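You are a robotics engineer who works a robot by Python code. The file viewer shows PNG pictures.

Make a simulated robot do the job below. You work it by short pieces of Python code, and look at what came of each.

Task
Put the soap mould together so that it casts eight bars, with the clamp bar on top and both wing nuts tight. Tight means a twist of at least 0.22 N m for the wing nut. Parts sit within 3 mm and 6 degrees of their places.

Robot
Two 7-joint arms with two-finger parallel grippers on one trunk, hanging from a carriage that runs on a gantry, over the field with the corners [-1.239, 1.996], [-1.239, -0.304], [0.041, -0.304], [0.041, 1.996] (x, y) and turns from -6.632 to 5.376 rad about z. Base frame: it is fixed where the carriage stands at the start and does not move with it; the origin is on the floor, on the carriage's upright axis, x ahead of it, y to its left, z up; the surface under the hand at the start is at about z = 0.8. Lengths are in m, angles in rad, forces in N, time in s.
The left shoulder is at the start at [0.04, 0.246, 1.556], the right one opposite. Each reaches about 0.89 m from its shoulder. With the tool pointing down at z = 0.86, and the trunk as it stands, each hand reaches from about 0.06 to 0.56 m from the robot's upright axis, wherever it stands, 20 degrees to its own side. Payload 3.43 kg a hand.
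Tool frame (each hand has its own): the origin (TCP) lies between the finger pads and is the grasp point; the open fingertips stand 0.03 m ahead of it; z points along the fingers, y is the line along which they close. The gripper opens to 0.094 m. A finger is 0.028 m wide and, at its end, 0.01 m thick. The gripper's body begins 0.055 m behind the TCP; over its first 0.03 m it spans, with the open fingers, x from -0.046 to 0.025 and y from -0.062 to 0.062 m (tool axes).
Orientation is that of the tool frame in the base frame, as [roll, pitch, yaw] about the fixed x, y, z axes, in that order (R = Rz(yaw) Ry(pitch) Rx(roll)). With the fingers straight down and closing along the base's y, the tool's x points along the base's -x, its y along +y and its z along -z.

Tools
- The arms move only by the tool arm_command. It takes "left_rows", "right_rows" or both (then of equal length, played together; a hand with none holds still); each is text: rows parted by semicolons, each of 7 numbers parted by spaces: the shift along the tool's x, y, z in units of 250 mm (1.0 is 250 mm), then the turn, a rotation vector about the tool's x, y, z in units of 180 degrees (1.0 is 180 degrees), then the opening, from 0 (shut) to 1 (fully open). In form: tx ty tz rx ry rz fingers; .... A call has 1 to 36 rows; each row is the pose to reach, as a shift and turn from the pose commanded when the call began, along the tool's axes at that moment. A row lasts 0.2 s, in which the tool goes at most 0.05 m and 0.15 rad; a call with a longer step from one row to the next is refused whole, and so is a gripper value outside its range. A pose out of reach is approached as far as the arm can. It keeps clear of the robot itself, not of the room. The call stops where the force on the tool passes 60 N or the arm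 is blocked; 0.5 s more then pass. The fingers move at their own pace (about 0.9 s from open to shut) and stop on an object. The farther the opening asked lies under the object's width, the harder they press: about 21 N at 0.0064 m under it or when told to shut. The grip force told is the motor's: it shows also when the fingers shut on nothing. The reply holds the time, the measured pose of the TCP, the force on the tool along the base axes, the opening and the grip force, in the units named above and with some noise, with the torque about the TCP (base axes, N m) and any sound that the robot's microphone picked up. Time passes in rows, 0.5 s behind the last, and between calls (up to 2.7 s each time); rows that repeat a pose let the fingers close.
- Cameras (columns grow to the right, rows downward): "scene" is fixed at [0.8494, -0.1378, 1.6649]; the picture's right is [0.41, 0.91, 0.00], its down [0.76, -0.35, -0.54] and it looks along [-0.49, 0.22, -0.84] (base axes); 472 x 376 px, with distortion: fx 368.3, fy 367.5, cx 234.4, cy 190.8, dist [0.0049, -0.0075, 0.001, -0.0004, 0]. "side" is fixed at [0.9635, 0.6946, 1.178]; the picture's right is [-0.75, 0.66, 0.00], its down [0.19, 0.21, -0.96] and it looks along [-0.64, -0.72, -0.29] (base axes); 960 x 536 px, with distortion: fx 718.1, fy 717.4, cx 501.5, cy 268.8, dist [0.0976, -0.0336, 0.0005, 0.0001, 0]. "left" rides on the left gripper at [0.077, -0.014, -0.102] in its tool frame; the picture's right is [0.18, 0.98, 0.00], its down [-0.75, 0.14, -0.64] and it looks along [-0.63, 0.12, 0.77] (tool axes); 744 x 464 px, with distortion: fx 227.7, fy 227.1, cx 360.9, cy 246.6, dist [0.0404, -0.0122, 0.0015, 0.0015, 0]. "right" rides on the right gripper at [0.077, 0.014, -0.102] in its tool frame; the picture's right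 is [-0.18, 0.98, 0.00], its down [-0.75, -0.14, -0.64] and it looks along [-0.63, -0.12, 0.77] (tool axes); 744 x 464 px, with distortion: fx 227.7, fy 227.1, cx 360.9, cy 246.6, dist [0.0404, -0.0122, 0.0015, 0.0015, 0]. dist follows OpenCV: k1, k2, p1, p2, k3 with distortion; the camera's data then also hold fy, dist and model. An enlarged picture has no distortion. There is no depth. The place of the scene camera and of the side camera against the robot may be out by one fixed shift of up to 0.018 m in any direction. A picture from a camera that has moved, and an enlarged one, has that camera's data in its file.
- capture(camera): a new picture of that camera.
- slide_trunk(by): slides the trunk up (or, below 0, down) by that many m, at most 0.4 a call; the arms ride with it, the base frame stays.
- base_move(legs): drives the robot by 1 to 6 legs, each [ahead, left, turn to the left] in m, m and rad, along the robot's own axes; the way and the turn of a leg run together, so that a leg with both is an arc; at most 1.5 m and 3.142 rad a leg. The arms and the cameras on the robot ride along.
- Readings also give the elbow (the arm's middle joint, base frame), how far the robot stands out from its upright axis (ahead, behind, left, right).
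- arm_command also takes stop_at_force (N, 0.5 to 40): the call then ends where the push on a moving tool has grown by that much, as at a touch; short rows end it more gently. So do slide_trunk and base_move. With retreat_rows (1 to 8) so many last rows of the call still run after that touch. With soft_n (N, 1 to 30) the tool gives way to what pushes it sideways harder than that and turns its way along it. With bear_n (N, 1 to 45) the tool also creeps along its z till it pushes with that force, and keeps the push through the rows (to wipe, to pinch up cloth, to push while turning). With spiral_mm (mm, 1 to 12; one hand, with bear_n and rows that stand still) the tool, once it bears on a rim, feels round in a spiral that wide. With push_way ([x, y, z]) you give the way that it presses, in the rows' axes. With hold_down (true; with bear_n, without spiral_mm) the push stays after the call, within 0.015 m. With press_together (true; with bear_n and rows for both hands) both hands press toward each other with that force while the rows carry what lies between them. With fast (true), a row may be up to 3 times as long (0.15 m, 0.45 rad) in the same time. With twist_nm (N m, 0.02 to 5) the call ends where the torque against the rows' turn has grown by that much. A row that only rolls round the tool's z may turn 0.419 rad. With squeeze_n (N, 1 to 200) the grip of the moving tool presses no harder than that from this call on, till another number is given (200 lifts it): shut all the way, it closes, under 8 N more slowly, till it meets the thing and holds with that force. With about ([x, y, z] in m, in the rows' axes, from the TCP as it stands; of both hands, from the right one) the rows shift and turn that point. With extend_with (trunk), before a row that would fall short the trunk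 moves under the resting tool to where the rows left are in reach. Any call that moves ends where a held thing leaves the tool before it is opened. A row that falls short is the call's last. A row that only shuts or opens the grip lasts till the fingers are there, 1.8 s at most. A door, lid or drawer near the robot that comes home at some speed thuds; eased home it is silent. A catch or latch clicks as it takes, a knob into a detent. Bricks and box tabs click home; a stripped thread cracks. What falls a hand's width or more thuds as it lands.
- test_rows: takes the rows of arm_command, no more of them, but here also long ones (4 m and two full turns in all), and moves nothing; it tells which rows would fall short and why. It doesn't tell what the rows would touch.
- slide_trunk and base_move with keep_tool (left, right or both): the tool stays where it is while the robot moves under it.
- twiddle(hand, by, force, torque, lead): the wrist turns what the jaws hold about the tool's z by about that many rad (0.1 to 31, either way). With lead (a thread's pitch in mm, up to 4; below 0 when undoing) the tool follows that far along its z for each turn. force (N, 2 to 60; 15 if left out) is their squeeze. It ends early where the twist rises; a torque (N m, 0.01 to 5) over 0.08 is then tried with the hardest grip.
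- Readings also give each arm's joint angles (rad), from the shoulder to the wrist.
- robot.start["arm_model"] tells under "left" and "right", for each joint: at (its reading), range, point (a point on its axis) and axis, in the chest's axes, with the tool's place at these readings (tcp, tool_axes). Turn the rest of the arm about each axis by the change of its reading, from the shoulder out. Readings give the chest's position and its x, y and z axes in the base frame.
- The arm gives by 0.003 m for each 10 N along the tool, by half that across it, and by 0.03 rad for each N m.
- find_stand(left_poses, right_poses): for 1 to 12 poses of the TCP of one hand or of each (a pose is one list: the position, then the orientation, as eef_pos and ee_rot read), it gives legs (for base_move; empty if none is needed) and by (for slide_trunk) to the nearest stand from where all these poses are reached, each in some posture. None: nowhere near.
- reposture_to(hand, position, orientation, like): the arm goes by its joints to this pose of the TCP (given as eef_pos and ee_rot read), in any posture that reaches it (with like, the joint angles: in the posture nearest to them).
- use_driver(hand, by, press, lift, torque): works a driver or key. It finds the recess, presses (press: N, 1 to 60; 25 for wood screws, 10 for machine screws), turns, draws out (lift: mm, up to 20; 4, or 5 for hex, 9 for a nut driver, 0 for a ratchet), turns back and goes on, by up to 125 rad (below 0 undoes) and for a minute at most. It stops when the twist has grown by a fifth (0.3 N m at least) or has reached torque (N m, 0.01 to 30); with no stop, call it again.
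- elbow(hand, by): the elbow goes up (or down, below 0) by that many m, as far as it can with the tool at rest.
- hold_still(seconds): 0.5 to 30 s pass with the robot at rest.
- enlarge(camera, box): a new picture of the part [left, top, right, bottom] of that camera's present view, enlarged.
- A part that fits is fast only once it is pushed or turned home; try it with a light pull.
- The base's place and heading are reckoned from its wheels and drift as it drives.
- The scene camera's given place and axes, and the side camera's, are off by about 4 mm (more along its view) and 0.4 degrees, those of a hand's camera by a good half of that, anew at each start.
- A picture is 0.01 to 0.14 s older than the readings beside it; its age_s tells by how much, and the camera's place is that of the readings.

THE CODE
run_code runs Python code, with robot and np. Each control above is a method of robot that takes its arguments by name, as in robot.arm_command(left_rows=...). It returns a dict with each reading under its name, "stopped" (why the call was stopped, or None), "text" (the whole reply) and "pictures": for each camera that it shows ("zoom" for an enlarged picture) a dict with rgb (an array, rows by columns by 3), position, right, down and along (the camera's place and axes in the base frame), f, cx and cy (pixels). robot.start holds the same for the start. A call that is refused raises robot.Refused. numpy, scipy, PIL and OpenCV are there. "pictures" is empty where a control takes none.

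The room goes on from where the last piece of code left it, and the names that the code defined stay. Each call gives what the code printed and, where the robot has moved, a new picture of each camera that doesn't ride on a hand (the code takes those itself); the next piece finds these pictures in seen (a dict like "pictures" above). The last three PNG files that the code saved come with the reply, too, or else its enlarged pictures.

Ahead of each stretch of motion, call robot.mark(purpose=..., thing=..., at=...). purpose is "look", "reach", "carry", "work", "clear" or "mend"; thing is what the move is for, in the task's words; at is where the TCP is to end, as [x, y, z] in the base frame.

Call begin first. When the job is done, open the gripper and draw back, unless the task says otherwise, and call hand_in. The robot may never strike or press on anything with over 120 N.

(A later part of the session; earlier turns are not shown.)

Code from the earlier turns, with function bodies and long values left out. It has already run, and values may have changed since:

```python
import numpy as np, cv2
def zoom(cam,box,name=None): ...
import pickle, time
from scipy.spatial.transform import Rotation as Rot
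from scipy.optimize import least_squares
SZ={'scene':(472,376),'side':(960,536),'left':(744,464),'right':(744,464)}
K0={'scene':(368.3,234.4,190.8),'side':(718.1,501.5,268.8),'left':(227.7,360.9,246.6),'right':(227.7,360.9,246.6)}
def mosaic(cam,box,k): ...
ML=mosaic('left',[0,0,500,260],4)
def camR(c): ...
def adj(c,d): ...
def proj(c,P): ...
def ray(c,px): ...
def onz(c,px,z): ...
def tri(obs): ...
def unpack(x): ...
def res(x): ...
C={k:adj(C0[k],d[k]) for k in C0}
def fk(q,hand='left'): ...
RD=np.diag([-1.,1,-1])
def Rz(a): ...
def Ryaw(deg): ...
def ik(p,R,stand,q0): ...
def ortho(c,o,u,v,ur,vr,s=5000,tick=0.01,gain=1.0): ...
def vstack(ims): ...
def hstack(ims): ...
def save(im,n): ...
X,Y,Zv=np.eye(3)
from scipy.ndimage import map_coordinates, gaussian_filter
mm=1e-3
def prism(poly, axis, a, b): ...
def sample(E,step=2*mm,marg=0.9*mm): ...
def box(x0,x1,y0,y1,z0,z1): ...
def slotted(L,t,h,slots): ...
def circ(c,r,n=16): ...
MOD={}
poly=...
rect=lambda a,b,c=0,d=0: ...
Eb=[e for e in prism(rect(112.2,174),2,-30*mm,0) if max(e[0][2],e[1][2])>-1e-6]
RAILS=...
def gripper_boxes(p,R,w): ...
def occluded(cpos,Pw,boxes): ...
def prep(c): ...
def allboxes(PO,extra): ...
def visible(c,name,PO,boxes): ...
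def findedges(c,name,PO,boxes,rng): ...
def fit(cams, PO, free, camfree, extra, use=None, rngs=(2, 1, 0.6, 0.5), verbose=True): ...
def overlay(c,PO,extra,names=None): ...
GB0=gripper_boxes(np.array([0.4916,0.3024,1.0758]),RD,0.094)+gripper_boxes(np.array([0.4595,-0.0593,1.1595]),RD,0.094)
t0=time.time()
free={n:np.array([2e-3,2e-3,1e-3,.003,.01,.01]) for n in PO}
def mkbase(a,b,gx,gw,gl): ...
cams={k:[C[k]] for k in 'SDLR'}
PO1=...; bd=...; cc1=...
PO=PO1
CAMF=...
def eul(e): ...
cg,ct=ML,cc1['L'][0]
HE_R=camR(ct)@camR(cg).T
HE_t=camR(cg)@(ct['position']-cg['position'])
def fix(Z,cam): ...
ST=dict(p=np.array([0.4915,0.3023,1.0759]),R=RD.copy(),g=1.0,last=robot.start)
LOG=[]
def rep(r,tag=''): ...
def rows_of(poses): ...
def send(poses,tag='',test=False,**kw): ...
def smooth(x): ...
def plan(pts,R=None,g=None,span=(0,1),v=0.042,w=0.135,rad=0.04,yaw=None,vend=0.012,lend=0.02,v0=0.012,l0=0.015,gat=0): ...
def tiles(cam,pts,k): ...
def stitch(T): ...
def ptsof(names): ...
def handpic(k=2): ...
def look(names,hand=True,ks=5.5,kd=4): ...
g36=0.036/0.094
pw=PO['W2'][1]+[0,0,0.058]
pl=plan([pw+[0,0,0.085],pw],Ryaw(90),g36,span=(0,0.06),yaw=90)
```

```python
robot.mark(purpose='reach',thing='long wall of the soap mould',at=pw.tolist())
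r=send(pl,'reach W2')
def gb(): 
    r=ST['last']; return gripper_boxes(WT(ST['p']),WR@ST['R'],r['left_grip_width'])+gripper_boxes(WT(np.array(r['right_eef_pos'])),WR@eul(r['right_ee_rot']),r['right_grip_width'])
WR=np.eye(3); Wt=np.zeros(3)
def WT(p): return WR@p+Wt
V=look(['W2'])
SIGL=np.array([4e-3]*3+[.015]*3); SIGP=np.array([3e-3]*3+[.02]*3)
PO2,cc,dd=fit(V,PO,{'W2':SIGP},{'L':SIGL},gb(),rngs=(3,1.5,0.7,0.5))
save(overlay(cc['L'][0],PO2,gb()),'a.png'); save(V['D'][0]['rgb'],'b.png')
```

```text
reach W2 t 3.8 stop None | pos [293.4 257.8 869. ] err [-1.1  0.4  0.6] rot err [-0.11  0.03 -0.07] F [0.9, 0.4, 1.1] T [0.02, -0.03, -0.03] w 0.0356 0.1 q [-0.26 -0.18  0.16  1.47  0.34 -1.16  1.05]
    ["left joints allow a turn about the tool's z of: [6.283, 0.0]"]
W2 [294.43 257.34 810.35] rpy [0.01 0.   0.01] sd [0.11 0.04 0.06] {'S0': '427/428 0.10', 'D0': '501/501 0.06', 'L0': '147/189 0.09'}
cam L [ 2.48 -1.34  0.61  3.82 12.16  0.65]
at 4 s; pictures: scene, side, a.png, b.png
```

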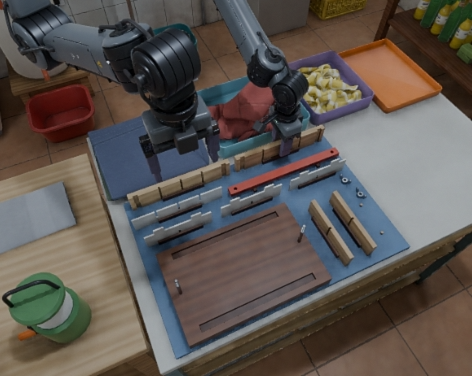

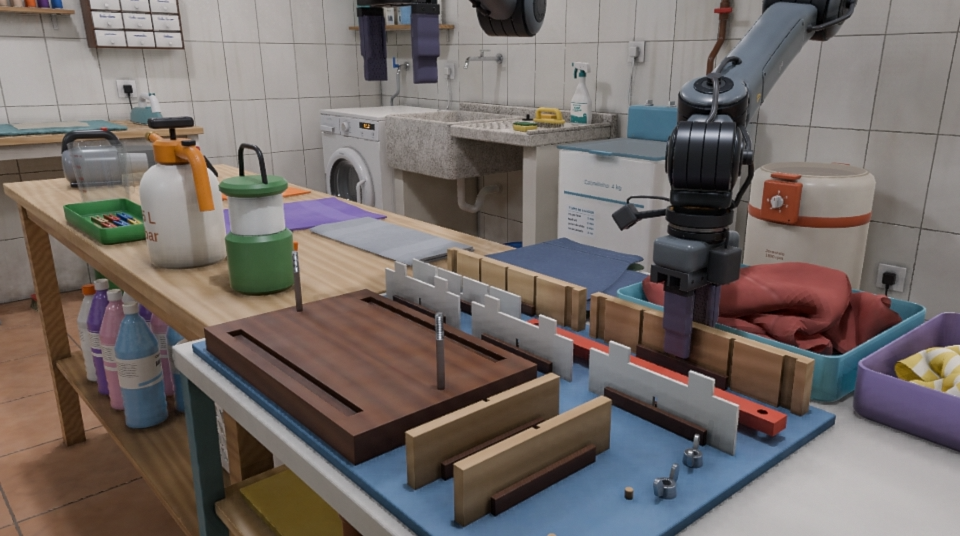

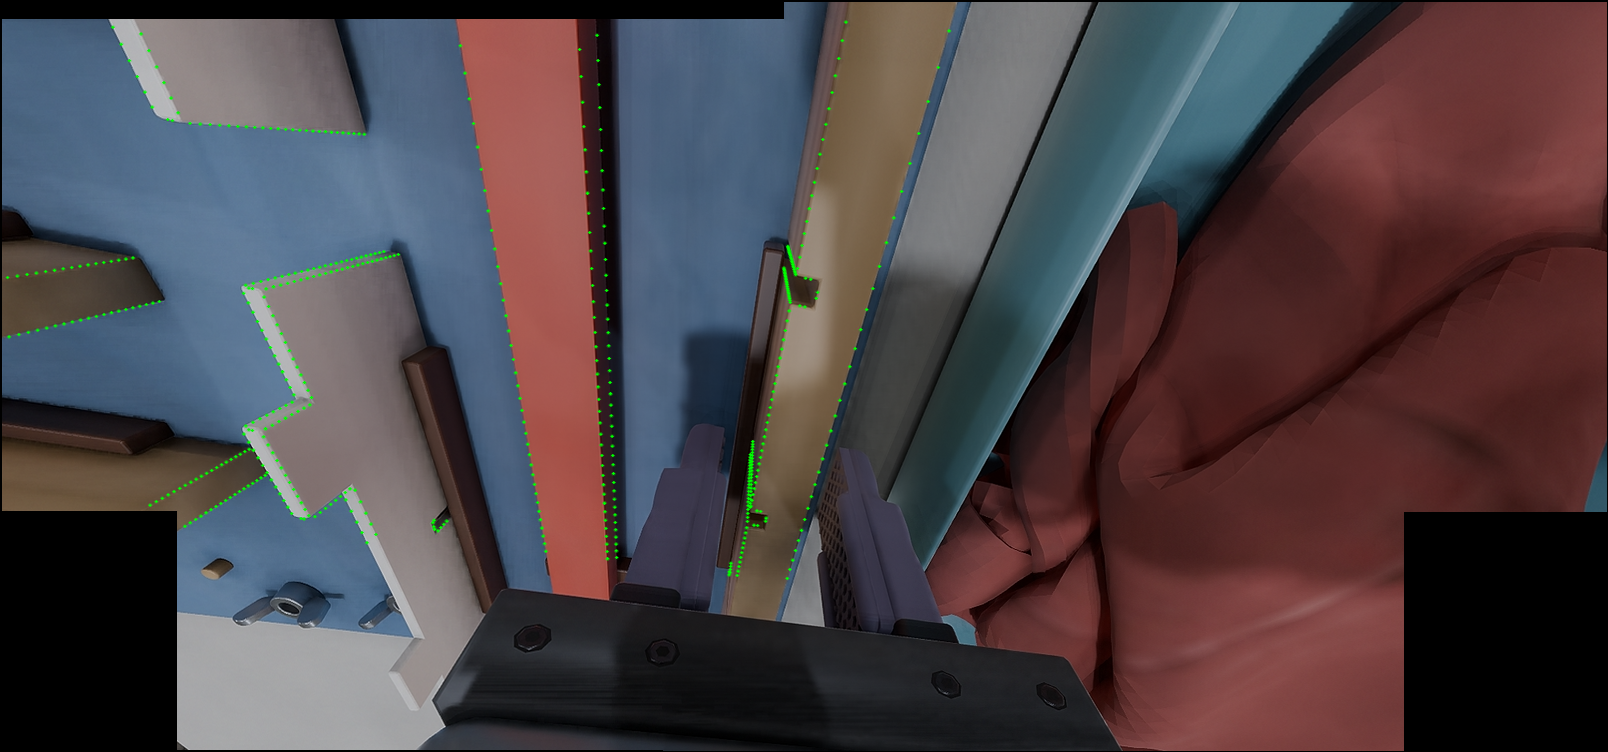

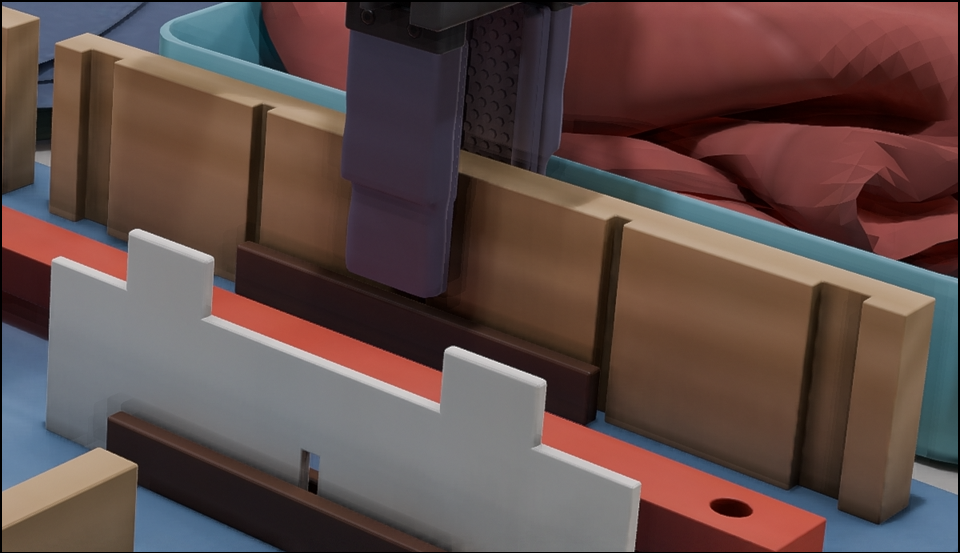

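```python
CAL=[dict(cam=cc['L'][0]['position'].copy(),R=camR(cc['L'][0]),p=ST['p'].copy(),Rc=ST['R'].copy(),pm=np.array(r['left_eef_pos']),Rm=eul(r['left_ee_rot']))]
PO=PO2
def grip(g,tag='grip',**kw): return send([(ST['p'].copy(),np.zeros(3),g)],tag,**kw)
r=grip(0)
assert 0.011<r['left_grip_width']<0.018
robot.mark(purpose='carry',thing='long wall of the soap mould',at=[0.6618,0.0072,0.8905])
r=send(plan([ST['p']+[0,0,0.14]],v0=0.01,l0=0.02,vend=0.025,lend=0.0),'lift')
print(r['text'])
```

```text
grip t 4.5 stop None | pos [293.5 258.3 868.9] err [-1.   0.9  0.5] rot err [-0.   -0.09 -0.07] F [0.2, 0.4, 0.8] T [-0.01, -0.04, 0.01] w 0.0201 20.9 q [-0.26 -0.19  0.16  1.47  0.34 -1.16  1.05]
    ["left joints allow a turn about the tool's z of: [6.283, 0.0]"]
Traceback (most recent call last):
  File "code14", line 6, in <module>
    assert 0.011<r['left_grip_width']<0.018
           ^^^^^^^^^^^^^^^^^^^^^^^^^^^^^^^^
AssertionError
at 5 s; pictures: scene, side
```

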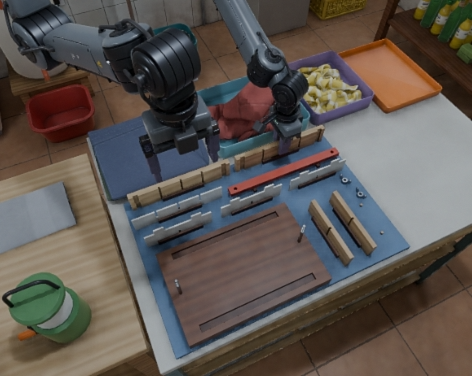

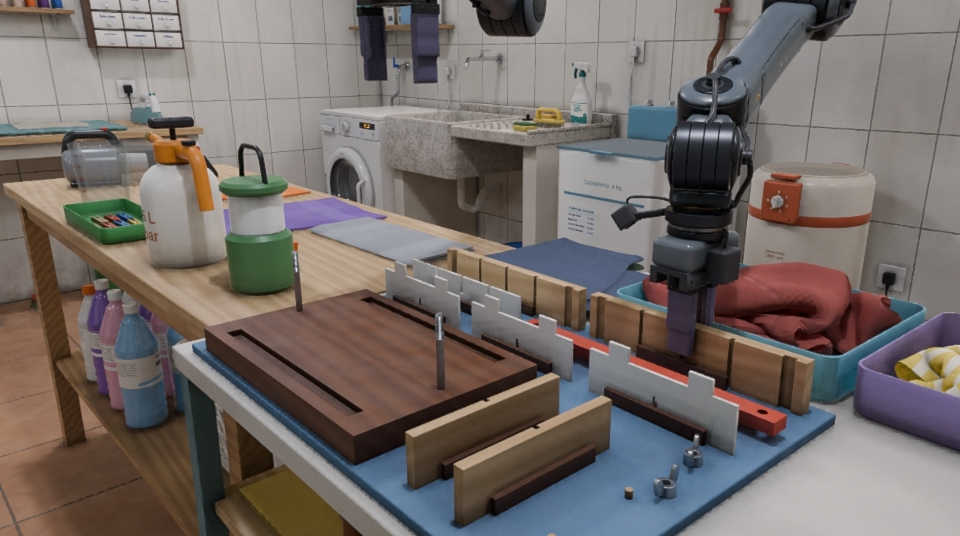

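```python
r=robot.enlarge(camera='left',box=[280,150,466,266]); save(r['pictures']['zoom']['rgb'],'a.png'); print(r['text'],r.get('taken'))
pw=PO['W2'][1]+[0,0,0.058]
u=proj(dict(CAMF['side'],f=718.1,cx=501.5,cy=268.8),pw); save(zoom('side',[u[0]-80,u[1]-45,u[0]+80,u[1]+45])['rgb'],'b.png')
```

```text
3.99 times; it has an f, cx and cy of its own None
at 5 s; pictures: a.png, b.png
```

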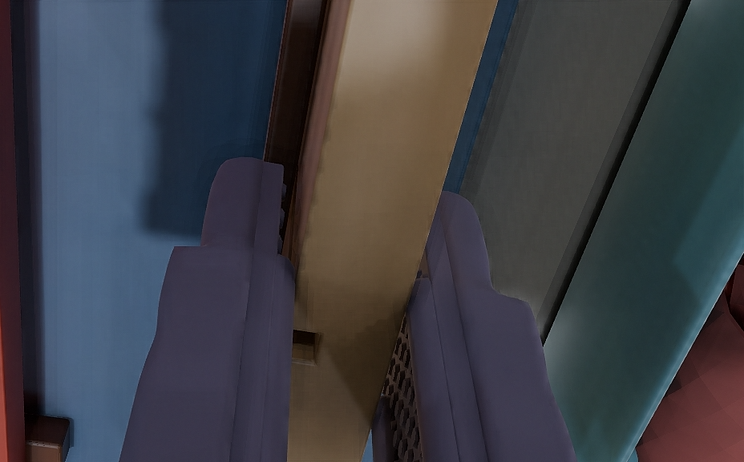

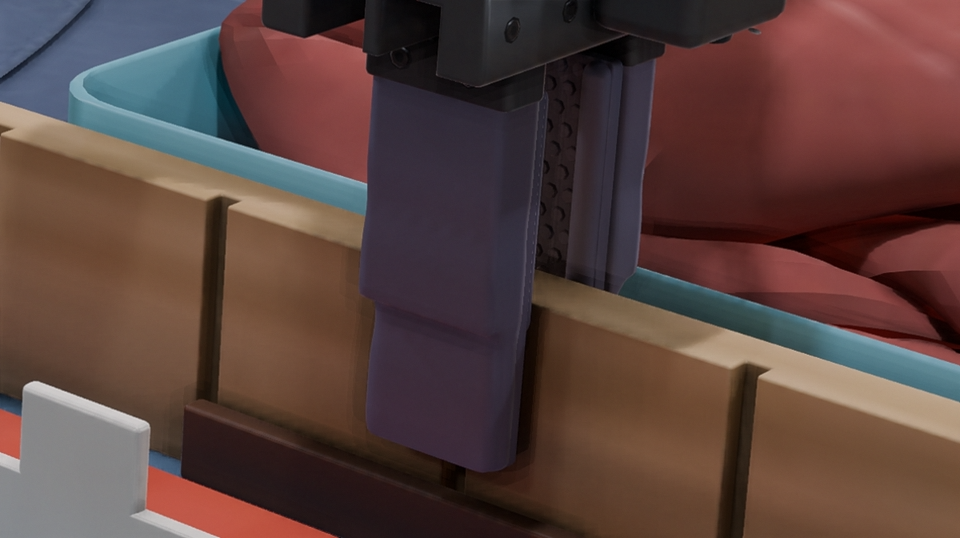

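```python
r=robot.hold_still(seconds=0.5); rep(r); print(r['text'])
```

```text
t 5.1 stop None | pos [293.2 258.2 868.9] err [-1.3  0.8  0.5] rot err [-0.11  0.03 -0.07] F [0.7, -0.3, -0.1] T [-0.04, -0.01, -0.09] w 0.0201 20.7 q [-0.26 -0.19  0.16  1.47  0.34 -1.16  1.05]
time: 5.1
left_eef_pos: [0.2932, 0.2582, 0.8689]
left_ee_rot: [3.141, -0.002, -1.572]
left_ft_force: [0.7, -0.3, -0.1]
left_mean force: [0.22, -0.22, 0.53]
left_wrist_torque: [-0.04, -0.01, -0.09]
left_grip_width: 0.0201
left_grasp_force: 20.7
left_joint angles: [-0.262, -0.187, 0.164, 1.471, 0.339, -1.159, 1.049]
left_elbow: [-0.0186, 0.1906, 1.228]
right_eef_pos: [0.4588, -0.0603, 1.1589]
right_ee_rot: [-3.141, 0.001, 3.141]
right_ft_force: [-0.4, 0.6, 0.3]
right_mean force: [-0.42, 0.35, -0.44]
right_wrist_torque: [-0.02, 0.01, 0.01]
right_grip_width: 0.0939
right_grasp_force: 0.2
right_joint angles: [0.241, -0.084, -0.436, 1.724, 0.068, -1.977, 0.38]
right_elbow: [0.1484, -0.2034, 1.2352]
trunk travel left (down, up): [-0.709, 0.072]
robot x, y, heading: [0.0029, -0.0032, 0.001]
stands out: [0.51, 0.094, 0.313, 0.308]
chest position: [0.0002, 0.0009, 1.5555]
chest axes: [[1.0, 0.0, 0.0001], [0.0, 1.0, 0.0], [-0.0001, 0.0, 1.0]]
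at 5 s; pictures: scene, side
```

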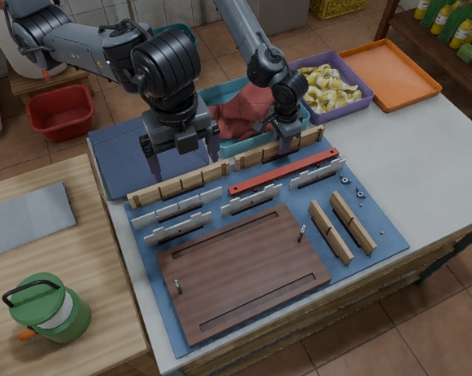

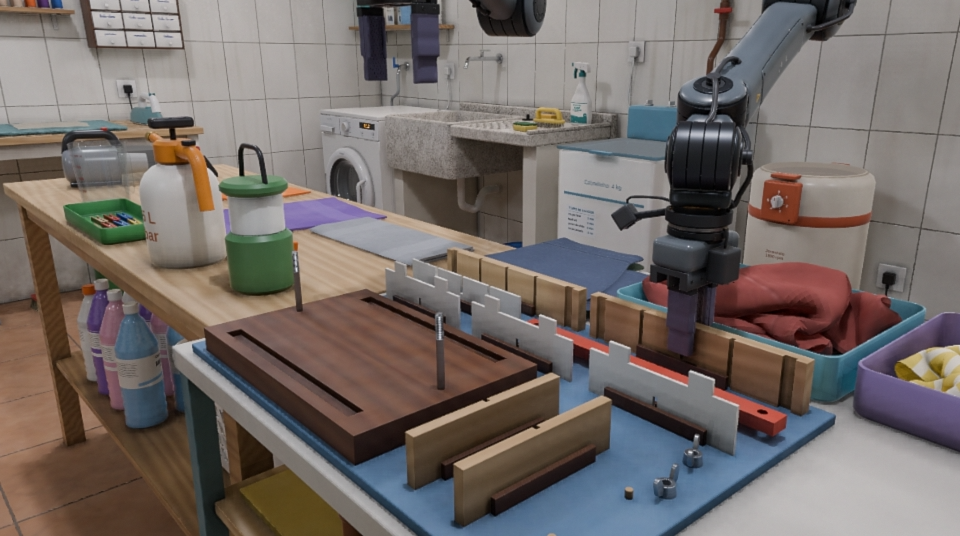

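```python
Z=fix(zoom('left',[310,170,434,247]),'left'); Z=adj(Z,dd['L'])
im=cv2.resize((255*(Z['rgb']/255.)**0.6).astype(np.uint8),None,fx=2,fy=2,interpolation=cv2.INTER_CUBIC)
top=PO['W2'][1]+[0,0,0.058]
for sx in(-1,1):
    for z in np.arange(0,-0.031,-0.005):
        for xx,col in((0.008,(0,255,0)),(0.010,(255,255,0))):
            u=proj(Z,top+[sx*xx,-0.014,z])*2+0.5; cv2.circle(im,(int(u[0]),int(u[1])),2,col,-1)
save(im,'a.png')
Z=zoom('right',[420,165,544,242]); save(cv2.resize((255*(Z['rgb']/255.)**0.6).astype(np.uint8),None,fx=2,fy=2,interpolation=cv2.INTER_CUBIC),'b.png')
Z=zoom('side',[320,0,480,90]); save(cv2.resize((255*(Z['rgb']/255.)**0.6).astype(np.uint8),None,fx=1.6,fy=1.6,interpolation=cv2.INTER_CUBIC),'c.png')
```

```text
at 5 s; pictures: a.png, b.png, c.png
```

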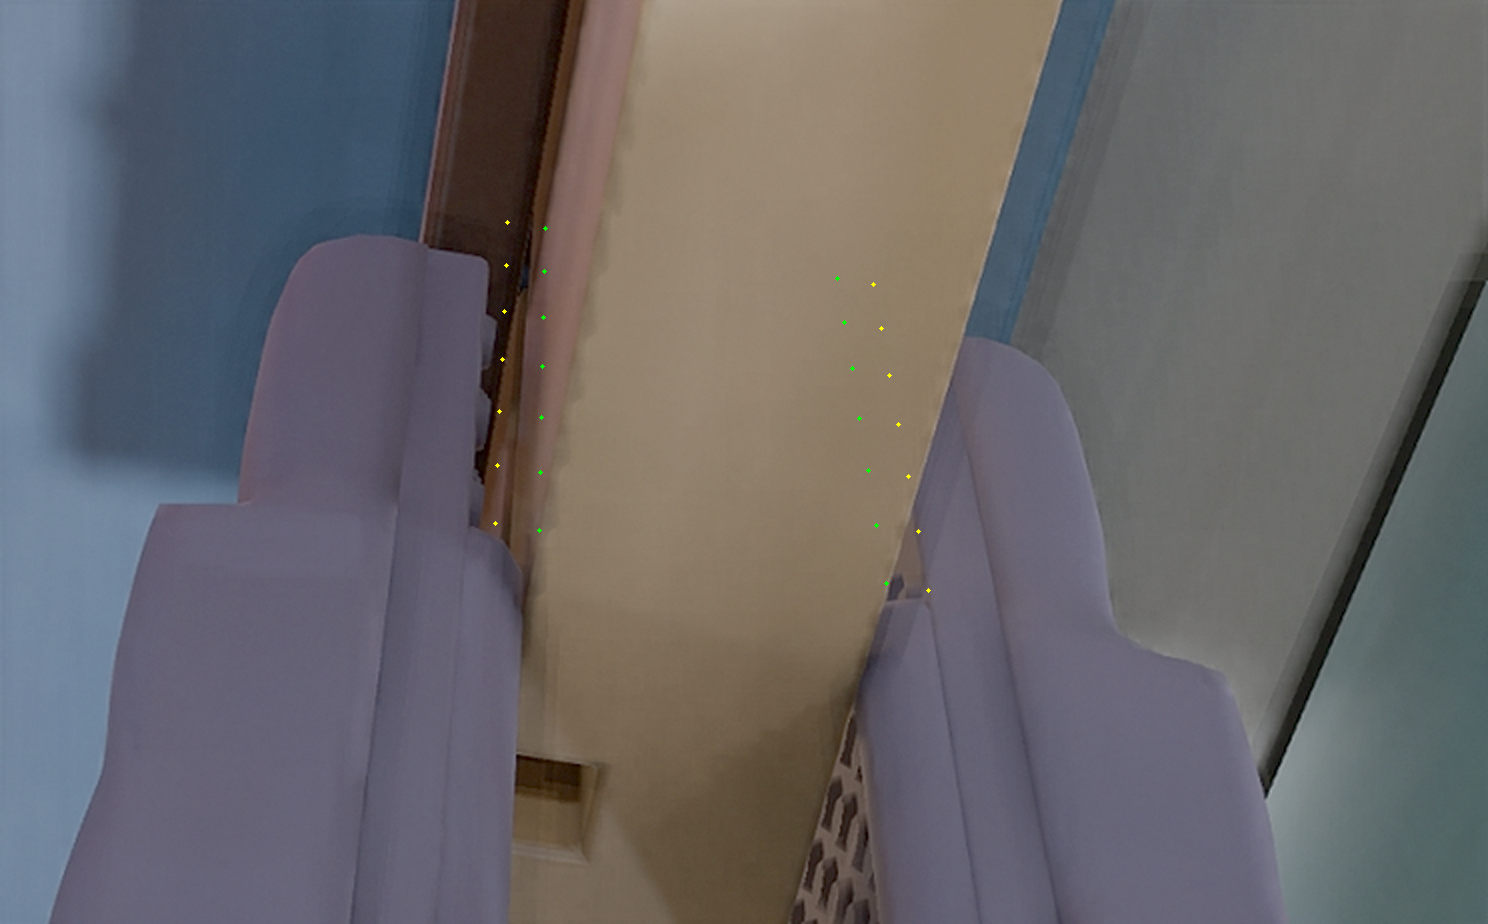

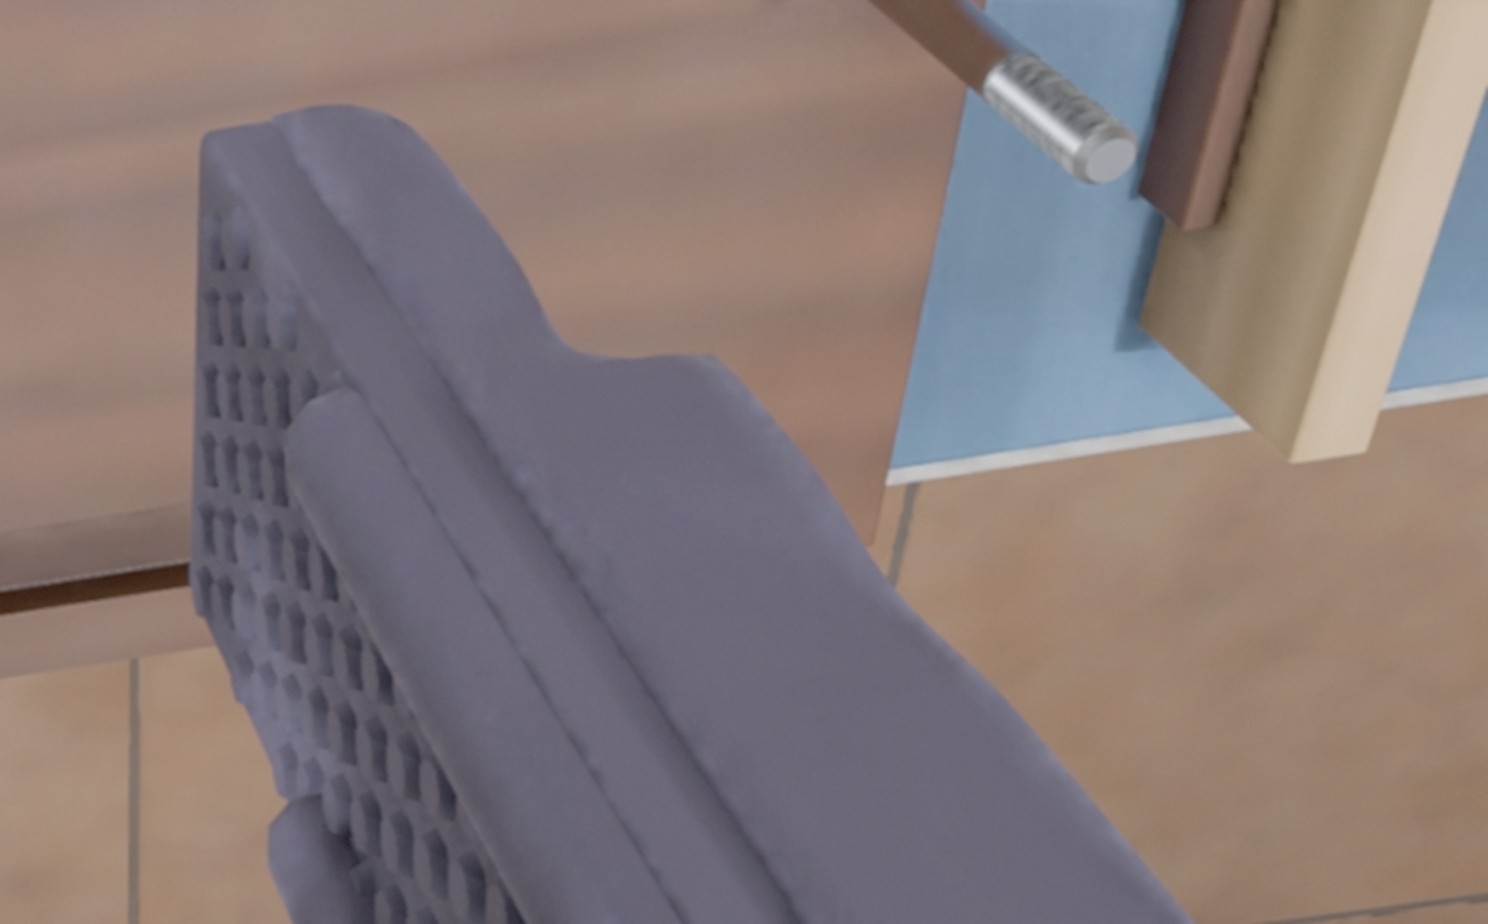

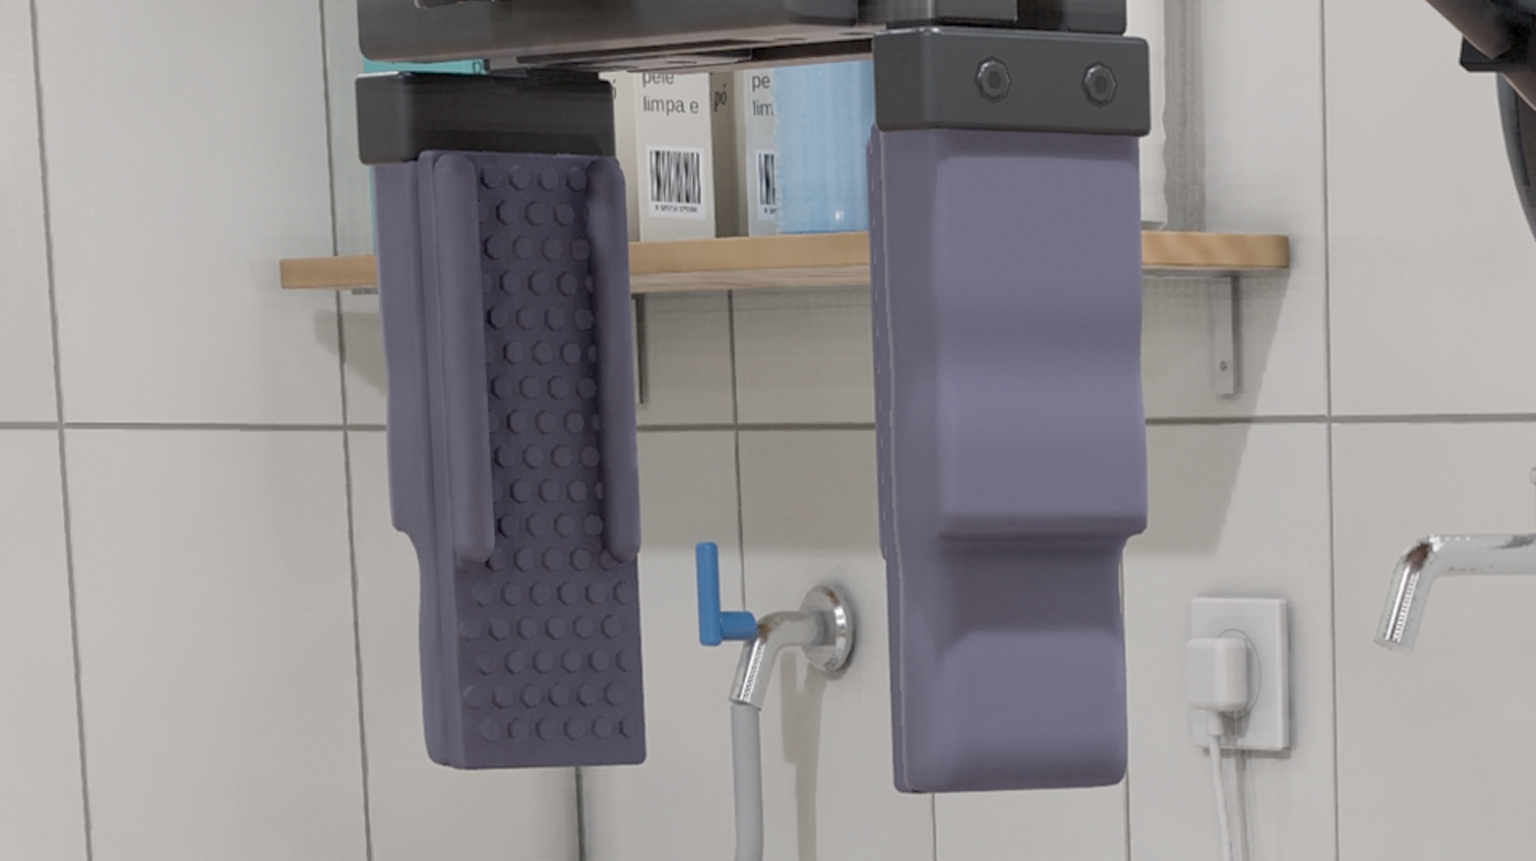

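```python
pw=ST['p']+[0,0,0.0095]
robot.mark(purpose='mend',thing='long wall of the soap mould',at=pw.tolist())
p0=ST['p'].copy(); z3=np.zeros(3); g=0.027/0.094
r=send([(p0,z3,g),(p0,z3,g),(p0,z3,g),(p0+[0,0,0.005],z3,g),(pw,z3,g),(pw,z3,0)],'regrip')
V=look(['W2'])
PO2,cc,dd=fit(V,PO,{'W2':SIGP},{'L':SIGL},gb(),rngs=(3,1.5,0.7,0.5))
Z=zoom('left',[310,170,434,247]); save((255*(Z['rgb']/255.)**0.6).astype(np.uint8),'a.png')
```

```text
regrip t 7.3 stop None | pos [294.3 257.  877. ] err [-0.2 -0.4 -0.9] rot err [-0.11 -0.09 -0.07] F [-0.6, 0.4, -0.5] T [0.02, -0.01, 0.02] w 0.0156 21.3 q [-0.27 -0.18  0.15  1.51  0.36 -1.18  1.04]
    ["left joints allow a turn about the tool's z of: [6.283, 0.0]"]
W2 [294.77 257.35 810.35] rpy [0.01 0.16 0.01] sd [0.11 0.04 0.06] {'S0': '431/431 0.08', 'D0': '511/512 0.06', 'L0': '76/118 0.11'}
cam L [ 2.48 -0.25  0.85  2.76  8.64  0.81]
at 7 s; pictures: scene, side, a.png
```

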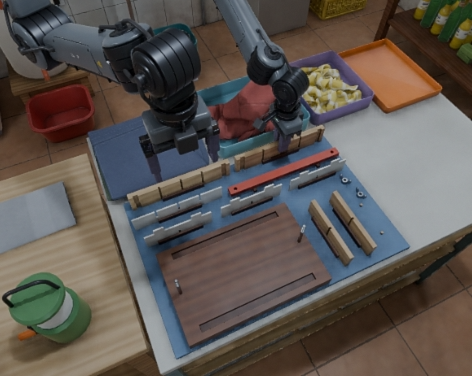

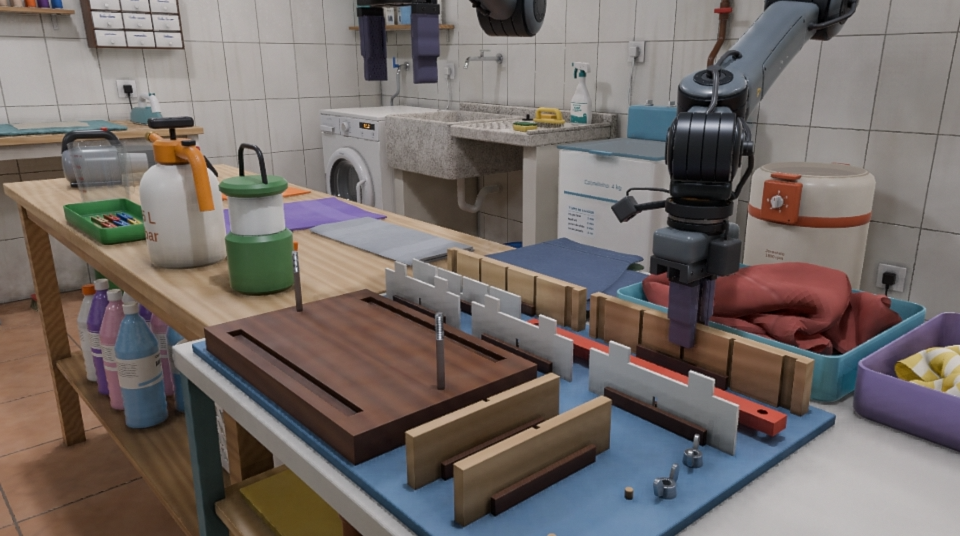

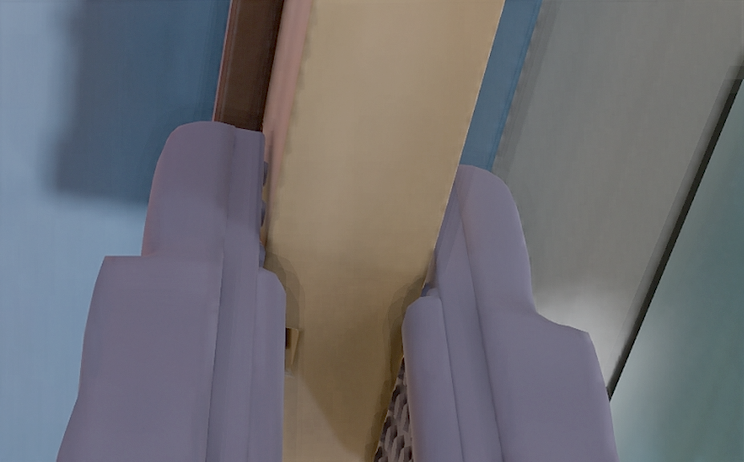

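```python
PO=PO2
HELD={}
def attach(n): HELD.clear(); Rw=WR@ST['R']; HELD.update(n=n,t=Rw.T@(PO[n][1]-WT(ST['p'])),R=Rw.T@PO[n][2])
def predict():
    if HELD: Rw=WR@ST['R']; PO[HELD['n']][1]=WT(ST['p'])+Rw@HELD['t']; PO[HELD['n']][2]=Rw@HELD['R']
attach('W2')
robot.mark(purpose='carry',thing='long wall of the soap mould',at=[0.6618,0.0072,0.90])
r=send(plan([ST['p']+[0,0,0.142]],v0=0.01,l0=0.02,vend=0.025,lend=0.0),'lift')
assert r['stopped'] is None and r['left_grip_width']>0.013
before=r
r=robot.base_move(legs=[[0.037,-0.0635,-0.5]]); print(r['text'])
```

```text
lift t 9.3 stop None | pos [ 294.7  255.6 1021.4] err [ 0.2 -1.8  1.5] rot err [-0.11  0.03 -0.07] F [-0.8, 0.3, -1.4] T [-0.01, 0.0, 0.01] w 0.0156 21.0 q [-0.38  0.08 -0.14  1.99  0.59 -1.61  1.14]
    ["left joints allow a turn about the tool's z of: [4.189, -2.269]"]
time: 11.0
left_eef_pos: [0.4028, 0.0078, 1.0207]
left_ee_rot: [-3.141, -0.002, -2.085]
left_ft_force: [0.4, -0.1, -1.7]
left_wrist_torque: [0.02, 0.03, 0.02]
left_grip_width: 0.0156
left_grasp_force: 21.5
left_joint angles: [-0.379, 0.08, -0.141, 1.99, 0.592, -1.611, 1.14]
left_elbow: [0.1044, 0.194, 1.2305]
right_eef_pos: [0.3914, -0.3482, 1.1602]
right_ee_rot: [3.139, 0.001, 2.629]
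right_ft_force: [-0.6, -0.5, -0.1]
right_wrist_torque: [0.0, 0.01, -0.02]
right_grip_width: 0.0939
right_grasp_force: 0.1
right_joint angles: [0.239, -0.086, -0.435, 1.724, 0.068, -1.977, 0.379]
right_elbow: [0.0463, -0.3204, 1.2335]
trunk travel left (down, up): [-0.709, 0.072]
robot x, y, heading: [0.022, -0.0713, -0.51]
stands out: [0.51, 0.12, 0.325, 0.309]
chest position: [0.0183, -0.0703, 1.5554]
chest axes: [[0.8718, -0.4898, 0.0001], [0.4898, 0.8718, -0.0007], [0.0003, 0.0007, 1.0]]
at 11 s; pictures: scene, side
```

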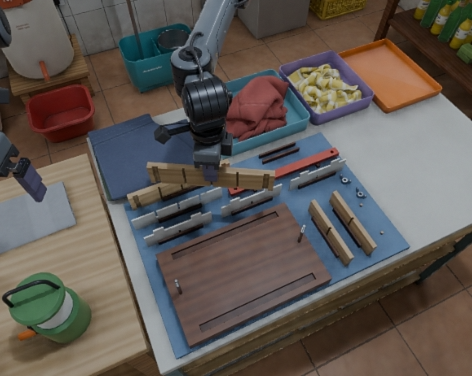

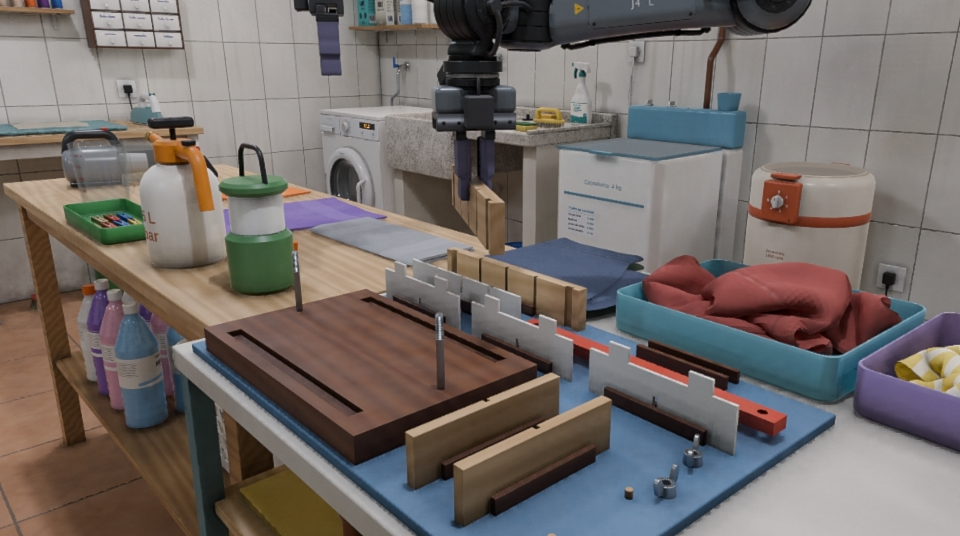

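```python
h=np.arctan2(-0.4898,0.8718)
ST['p']=Rz(h)@(ST['p']-[0.0002,0.0009,0])+[0.0183,-0.0703,0]; ST['R']=Rz(h)@ST['R']; rep(r)
predict(); pred=(PO['W2'][1].copy(),PO['W2'][2].copy())
V=look(['W2'])
PO2,cc,dd=fit(V,PO,{'W2':SIGP*2},{'L':SIGL*2},gb(),rngs=(8,5,3,1.5,0.7,0.5))
print('part minus predicted',(PO2['W2'][1]-pred[0])*1e3,np.degrees(Rot.from_matrix(PO2['W2'][2]@pred[1].T).as_rotvec()))
save(overlay(cc['L'][0],PO2,gb()),'a.png'); save(hstack([overlay(cc['S'][0],PO2,gb(),['W2']),overlay(cc['D'][0],PO2,gb(),['W2'])]),'b.png')
```

```text
t 11.0 stop None | pos [ 402.8    7.8 1020.7] err [ 2.3 -1.4  0.8] rot err [-0.12  0.03 -0.13] F [0.4, -0.1, -1.7] T [0.02, 0.03, 0.02] w 0.0156 21.5 q [-0.38  0.08 -0.14  1.99  0.59 -1.61  1.14]
W2 [401.47   8.   954.01] rpy [  0.05   0.46 -29.41] sd [0.05 0.05 0.08] {'S0': '638/640 0.14', 'D0': '524/577 0.09', 'L0': '130/188 0.12'}
cam L [ 1.27 -1.29  0.38 -0.33 -0.98  1.01]
part minus predicted [ 0.7426 -0.9911  1.6606] [ 0.1792  0.2369 -0.0924]
at 11 s; pictures: a.png, b.png
```

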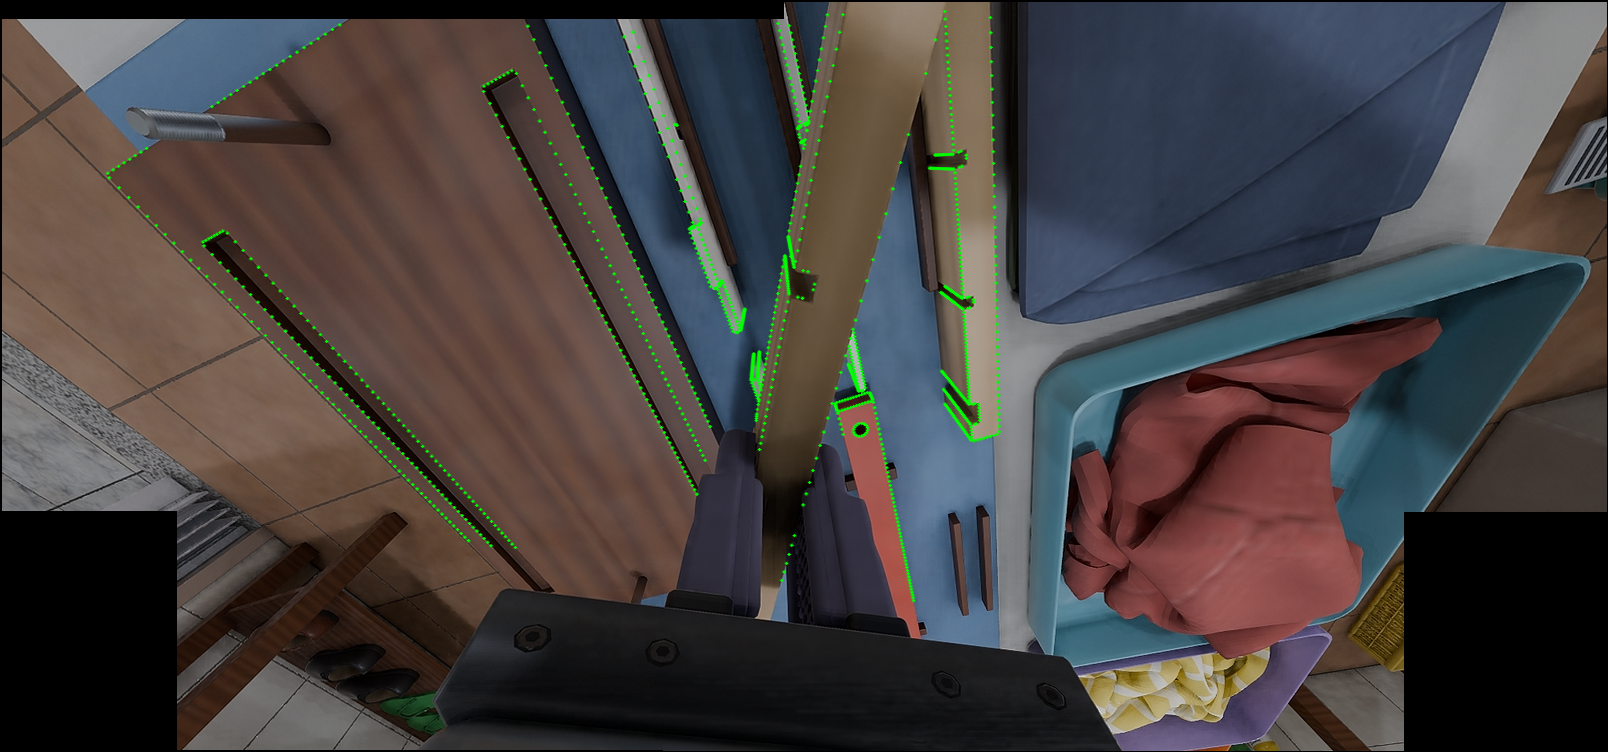

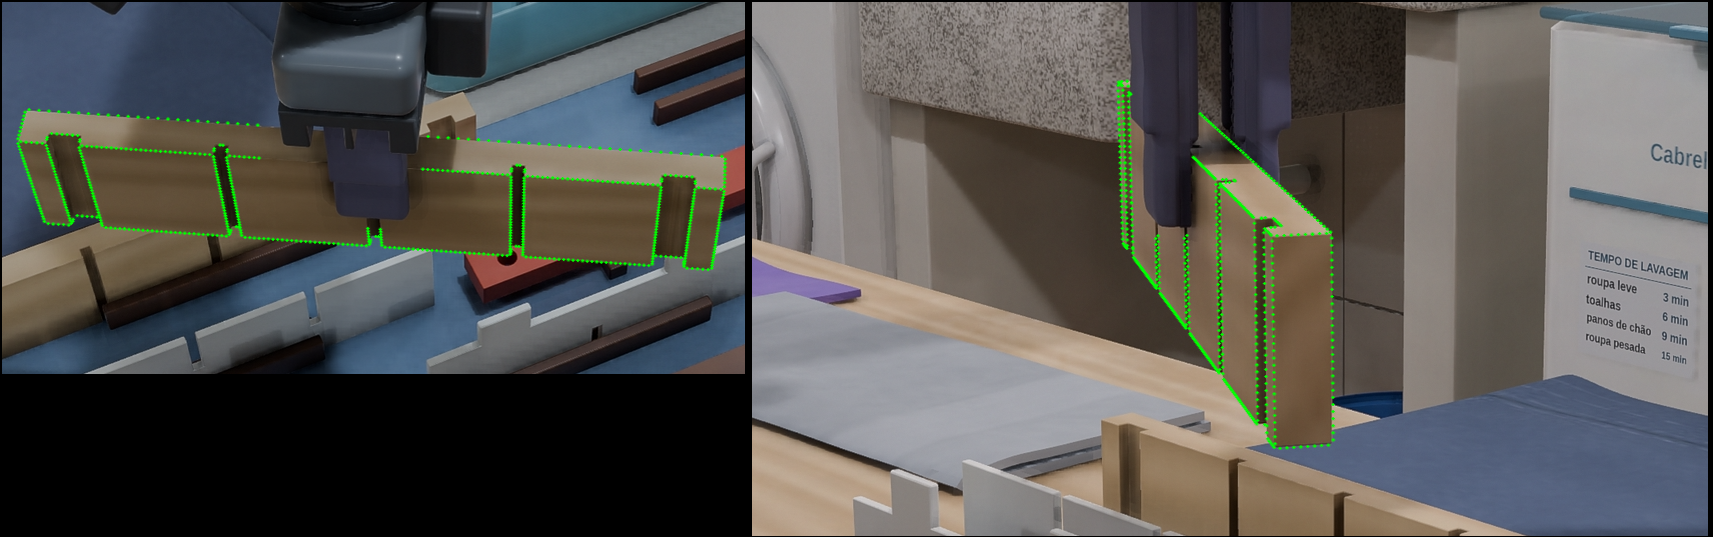

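```python
PO=PO2; attach('W2')
def tool_for(pt,Rt):
    R=Rt@HELD['R'].T; return np.array(pt)-R@HELD['t'],R
BC=PO['B'][1].copy()
p,R=tool_for([BC[0]+0.09,BC[1],0.954],Rz(np.pi))
pl=plan([p],R,yaw=-150.6,vend=0.02,lend=0); send(pl,test=True)
```

```text
21 rows every row is in reach
at 11 s; pictures: scene, side
```

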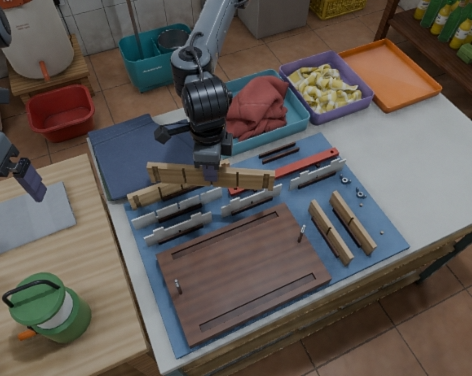

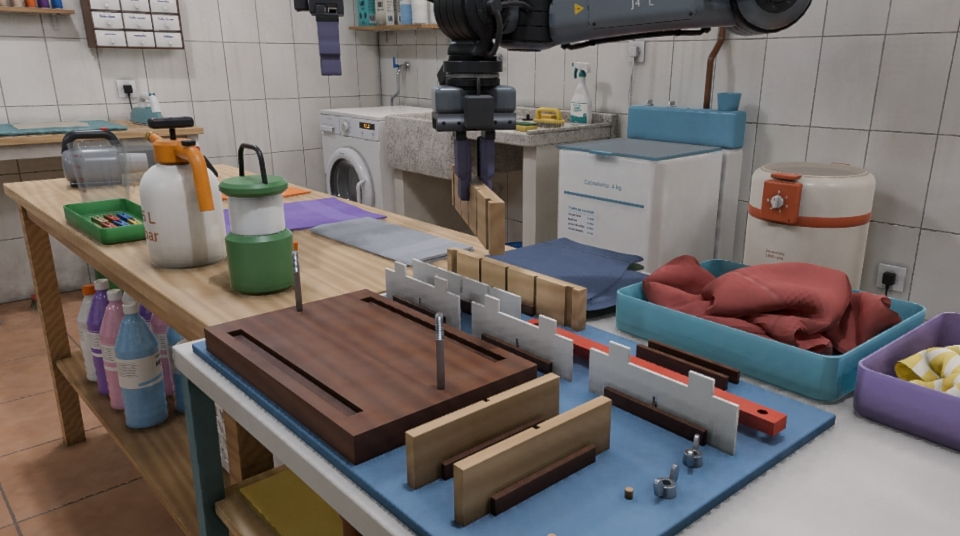

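```python
r=send(pl,'turn'); assert r['stopped'] is None
c0=r['chest position'][2]
r=robot.slide_trunk(by=-0.085); ST['p']=ST['p']+[0,0,-0.085]; rep(r,'trunk'); print(c0,r['chest position'])
def measure(n,ref=('B',),rngs=(5,3,1.5,0.7,0.5),pics=True,freeB=True):
    global PO,V,cc,dd
    predict(); pred=(PO[n][1].copy(),PO[n][2].copy())
    V=look([n]+list(ref))
    P2,cc,dd=fit(V,PO,{n:SIGP*2},{'L':SIGL*2},gb(),rngs=rngs,verbose=False)
    fr={n:SIGP*2}
    for k in ref: fr[k]=np.array([1e-3,1e-3,.3e-3,.003,.01,.01]) if k!='B' else np.array([1e-3,1e-3,1e-5,1e-5,1e-5,.005])
    P2,cc,dd2=fit(cc,P2,fr,{'L':SIGL},gb(),rngs=(1,0.6,0.5))
    PO=P2
    print('part minus predicted',np.round((PO[n][1]-pred[0])*1e3,2),np.round(np.degrees(Rot.from_matrix(PO[n][2]@pred[1].T).as_rotvec()),2),'camL',np.round((dd['L']+dd2['L'])*1e3,1))
    if HELD and HELD['n']==n: attach(n)
    if pics:
        for k,f in zip('LSD','abc'): save(overlay(cc[k][0],PO,gb(),[n]+list(ref)),f+'.png')
measure('W2')
```

```text
turn t 15.7 stop None | pos [ 664.     5.6 1019.6] err [ 0.3 -1.  -0.2] rot err [0.   0.09 0.1 ] F [-0.7, -0.2, -2.6] T [-0.02, 0.03, 0.03] w 0.0156 21.1 q [ 0.36  0.14  0.32  1.15 -0.6  -1.55 -0.8 ]
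    ["left joints allow a turn about the tool's z of: [3.491, -6.283]"]
trunk t 17.3 stop None | pos [662.    6.1 937.4] err [-1.7 -0.5  2.6] rot err [ 0.   -0.02  0.33] F [-0.7, 0.4, -0.5] T [-0.03, -0.03, -0.03] w 0.0156 20.7 q [ 0.36  0.14  0.32  1.15 -0.6  -1.54 -0.8 ]
1.5555 [0.0193, -0.0697, 1.4734]
W2 [663.32   8.81 870.22] rpy [   0.06   -0.6  -179.69] sd [0.07 0.08 0.07] {'S0': '257/289 0.14', 'D0': '328/334 0.13', 'L0': '131/191 0.09'}
B [571.77   7.15 840.5 ] rpy [-0.  0.  0.] sd [0.03 0.07 0.01] {'S0': '336/351 0.12', 'D0': '577/584 0.08', 'L0': '182/182 0.08'}
cam L [-0.03 -0.01  0.02  0.03 -0.07  0.02]
part minus predicted [1.52 1.61 1.22] [-0.06  0.6   0.31] camL [-0.2  2.   0.6  0.  -2.  -1.6]
at 17 s; pictures: scene, side, a.png, b.png, c.png
```

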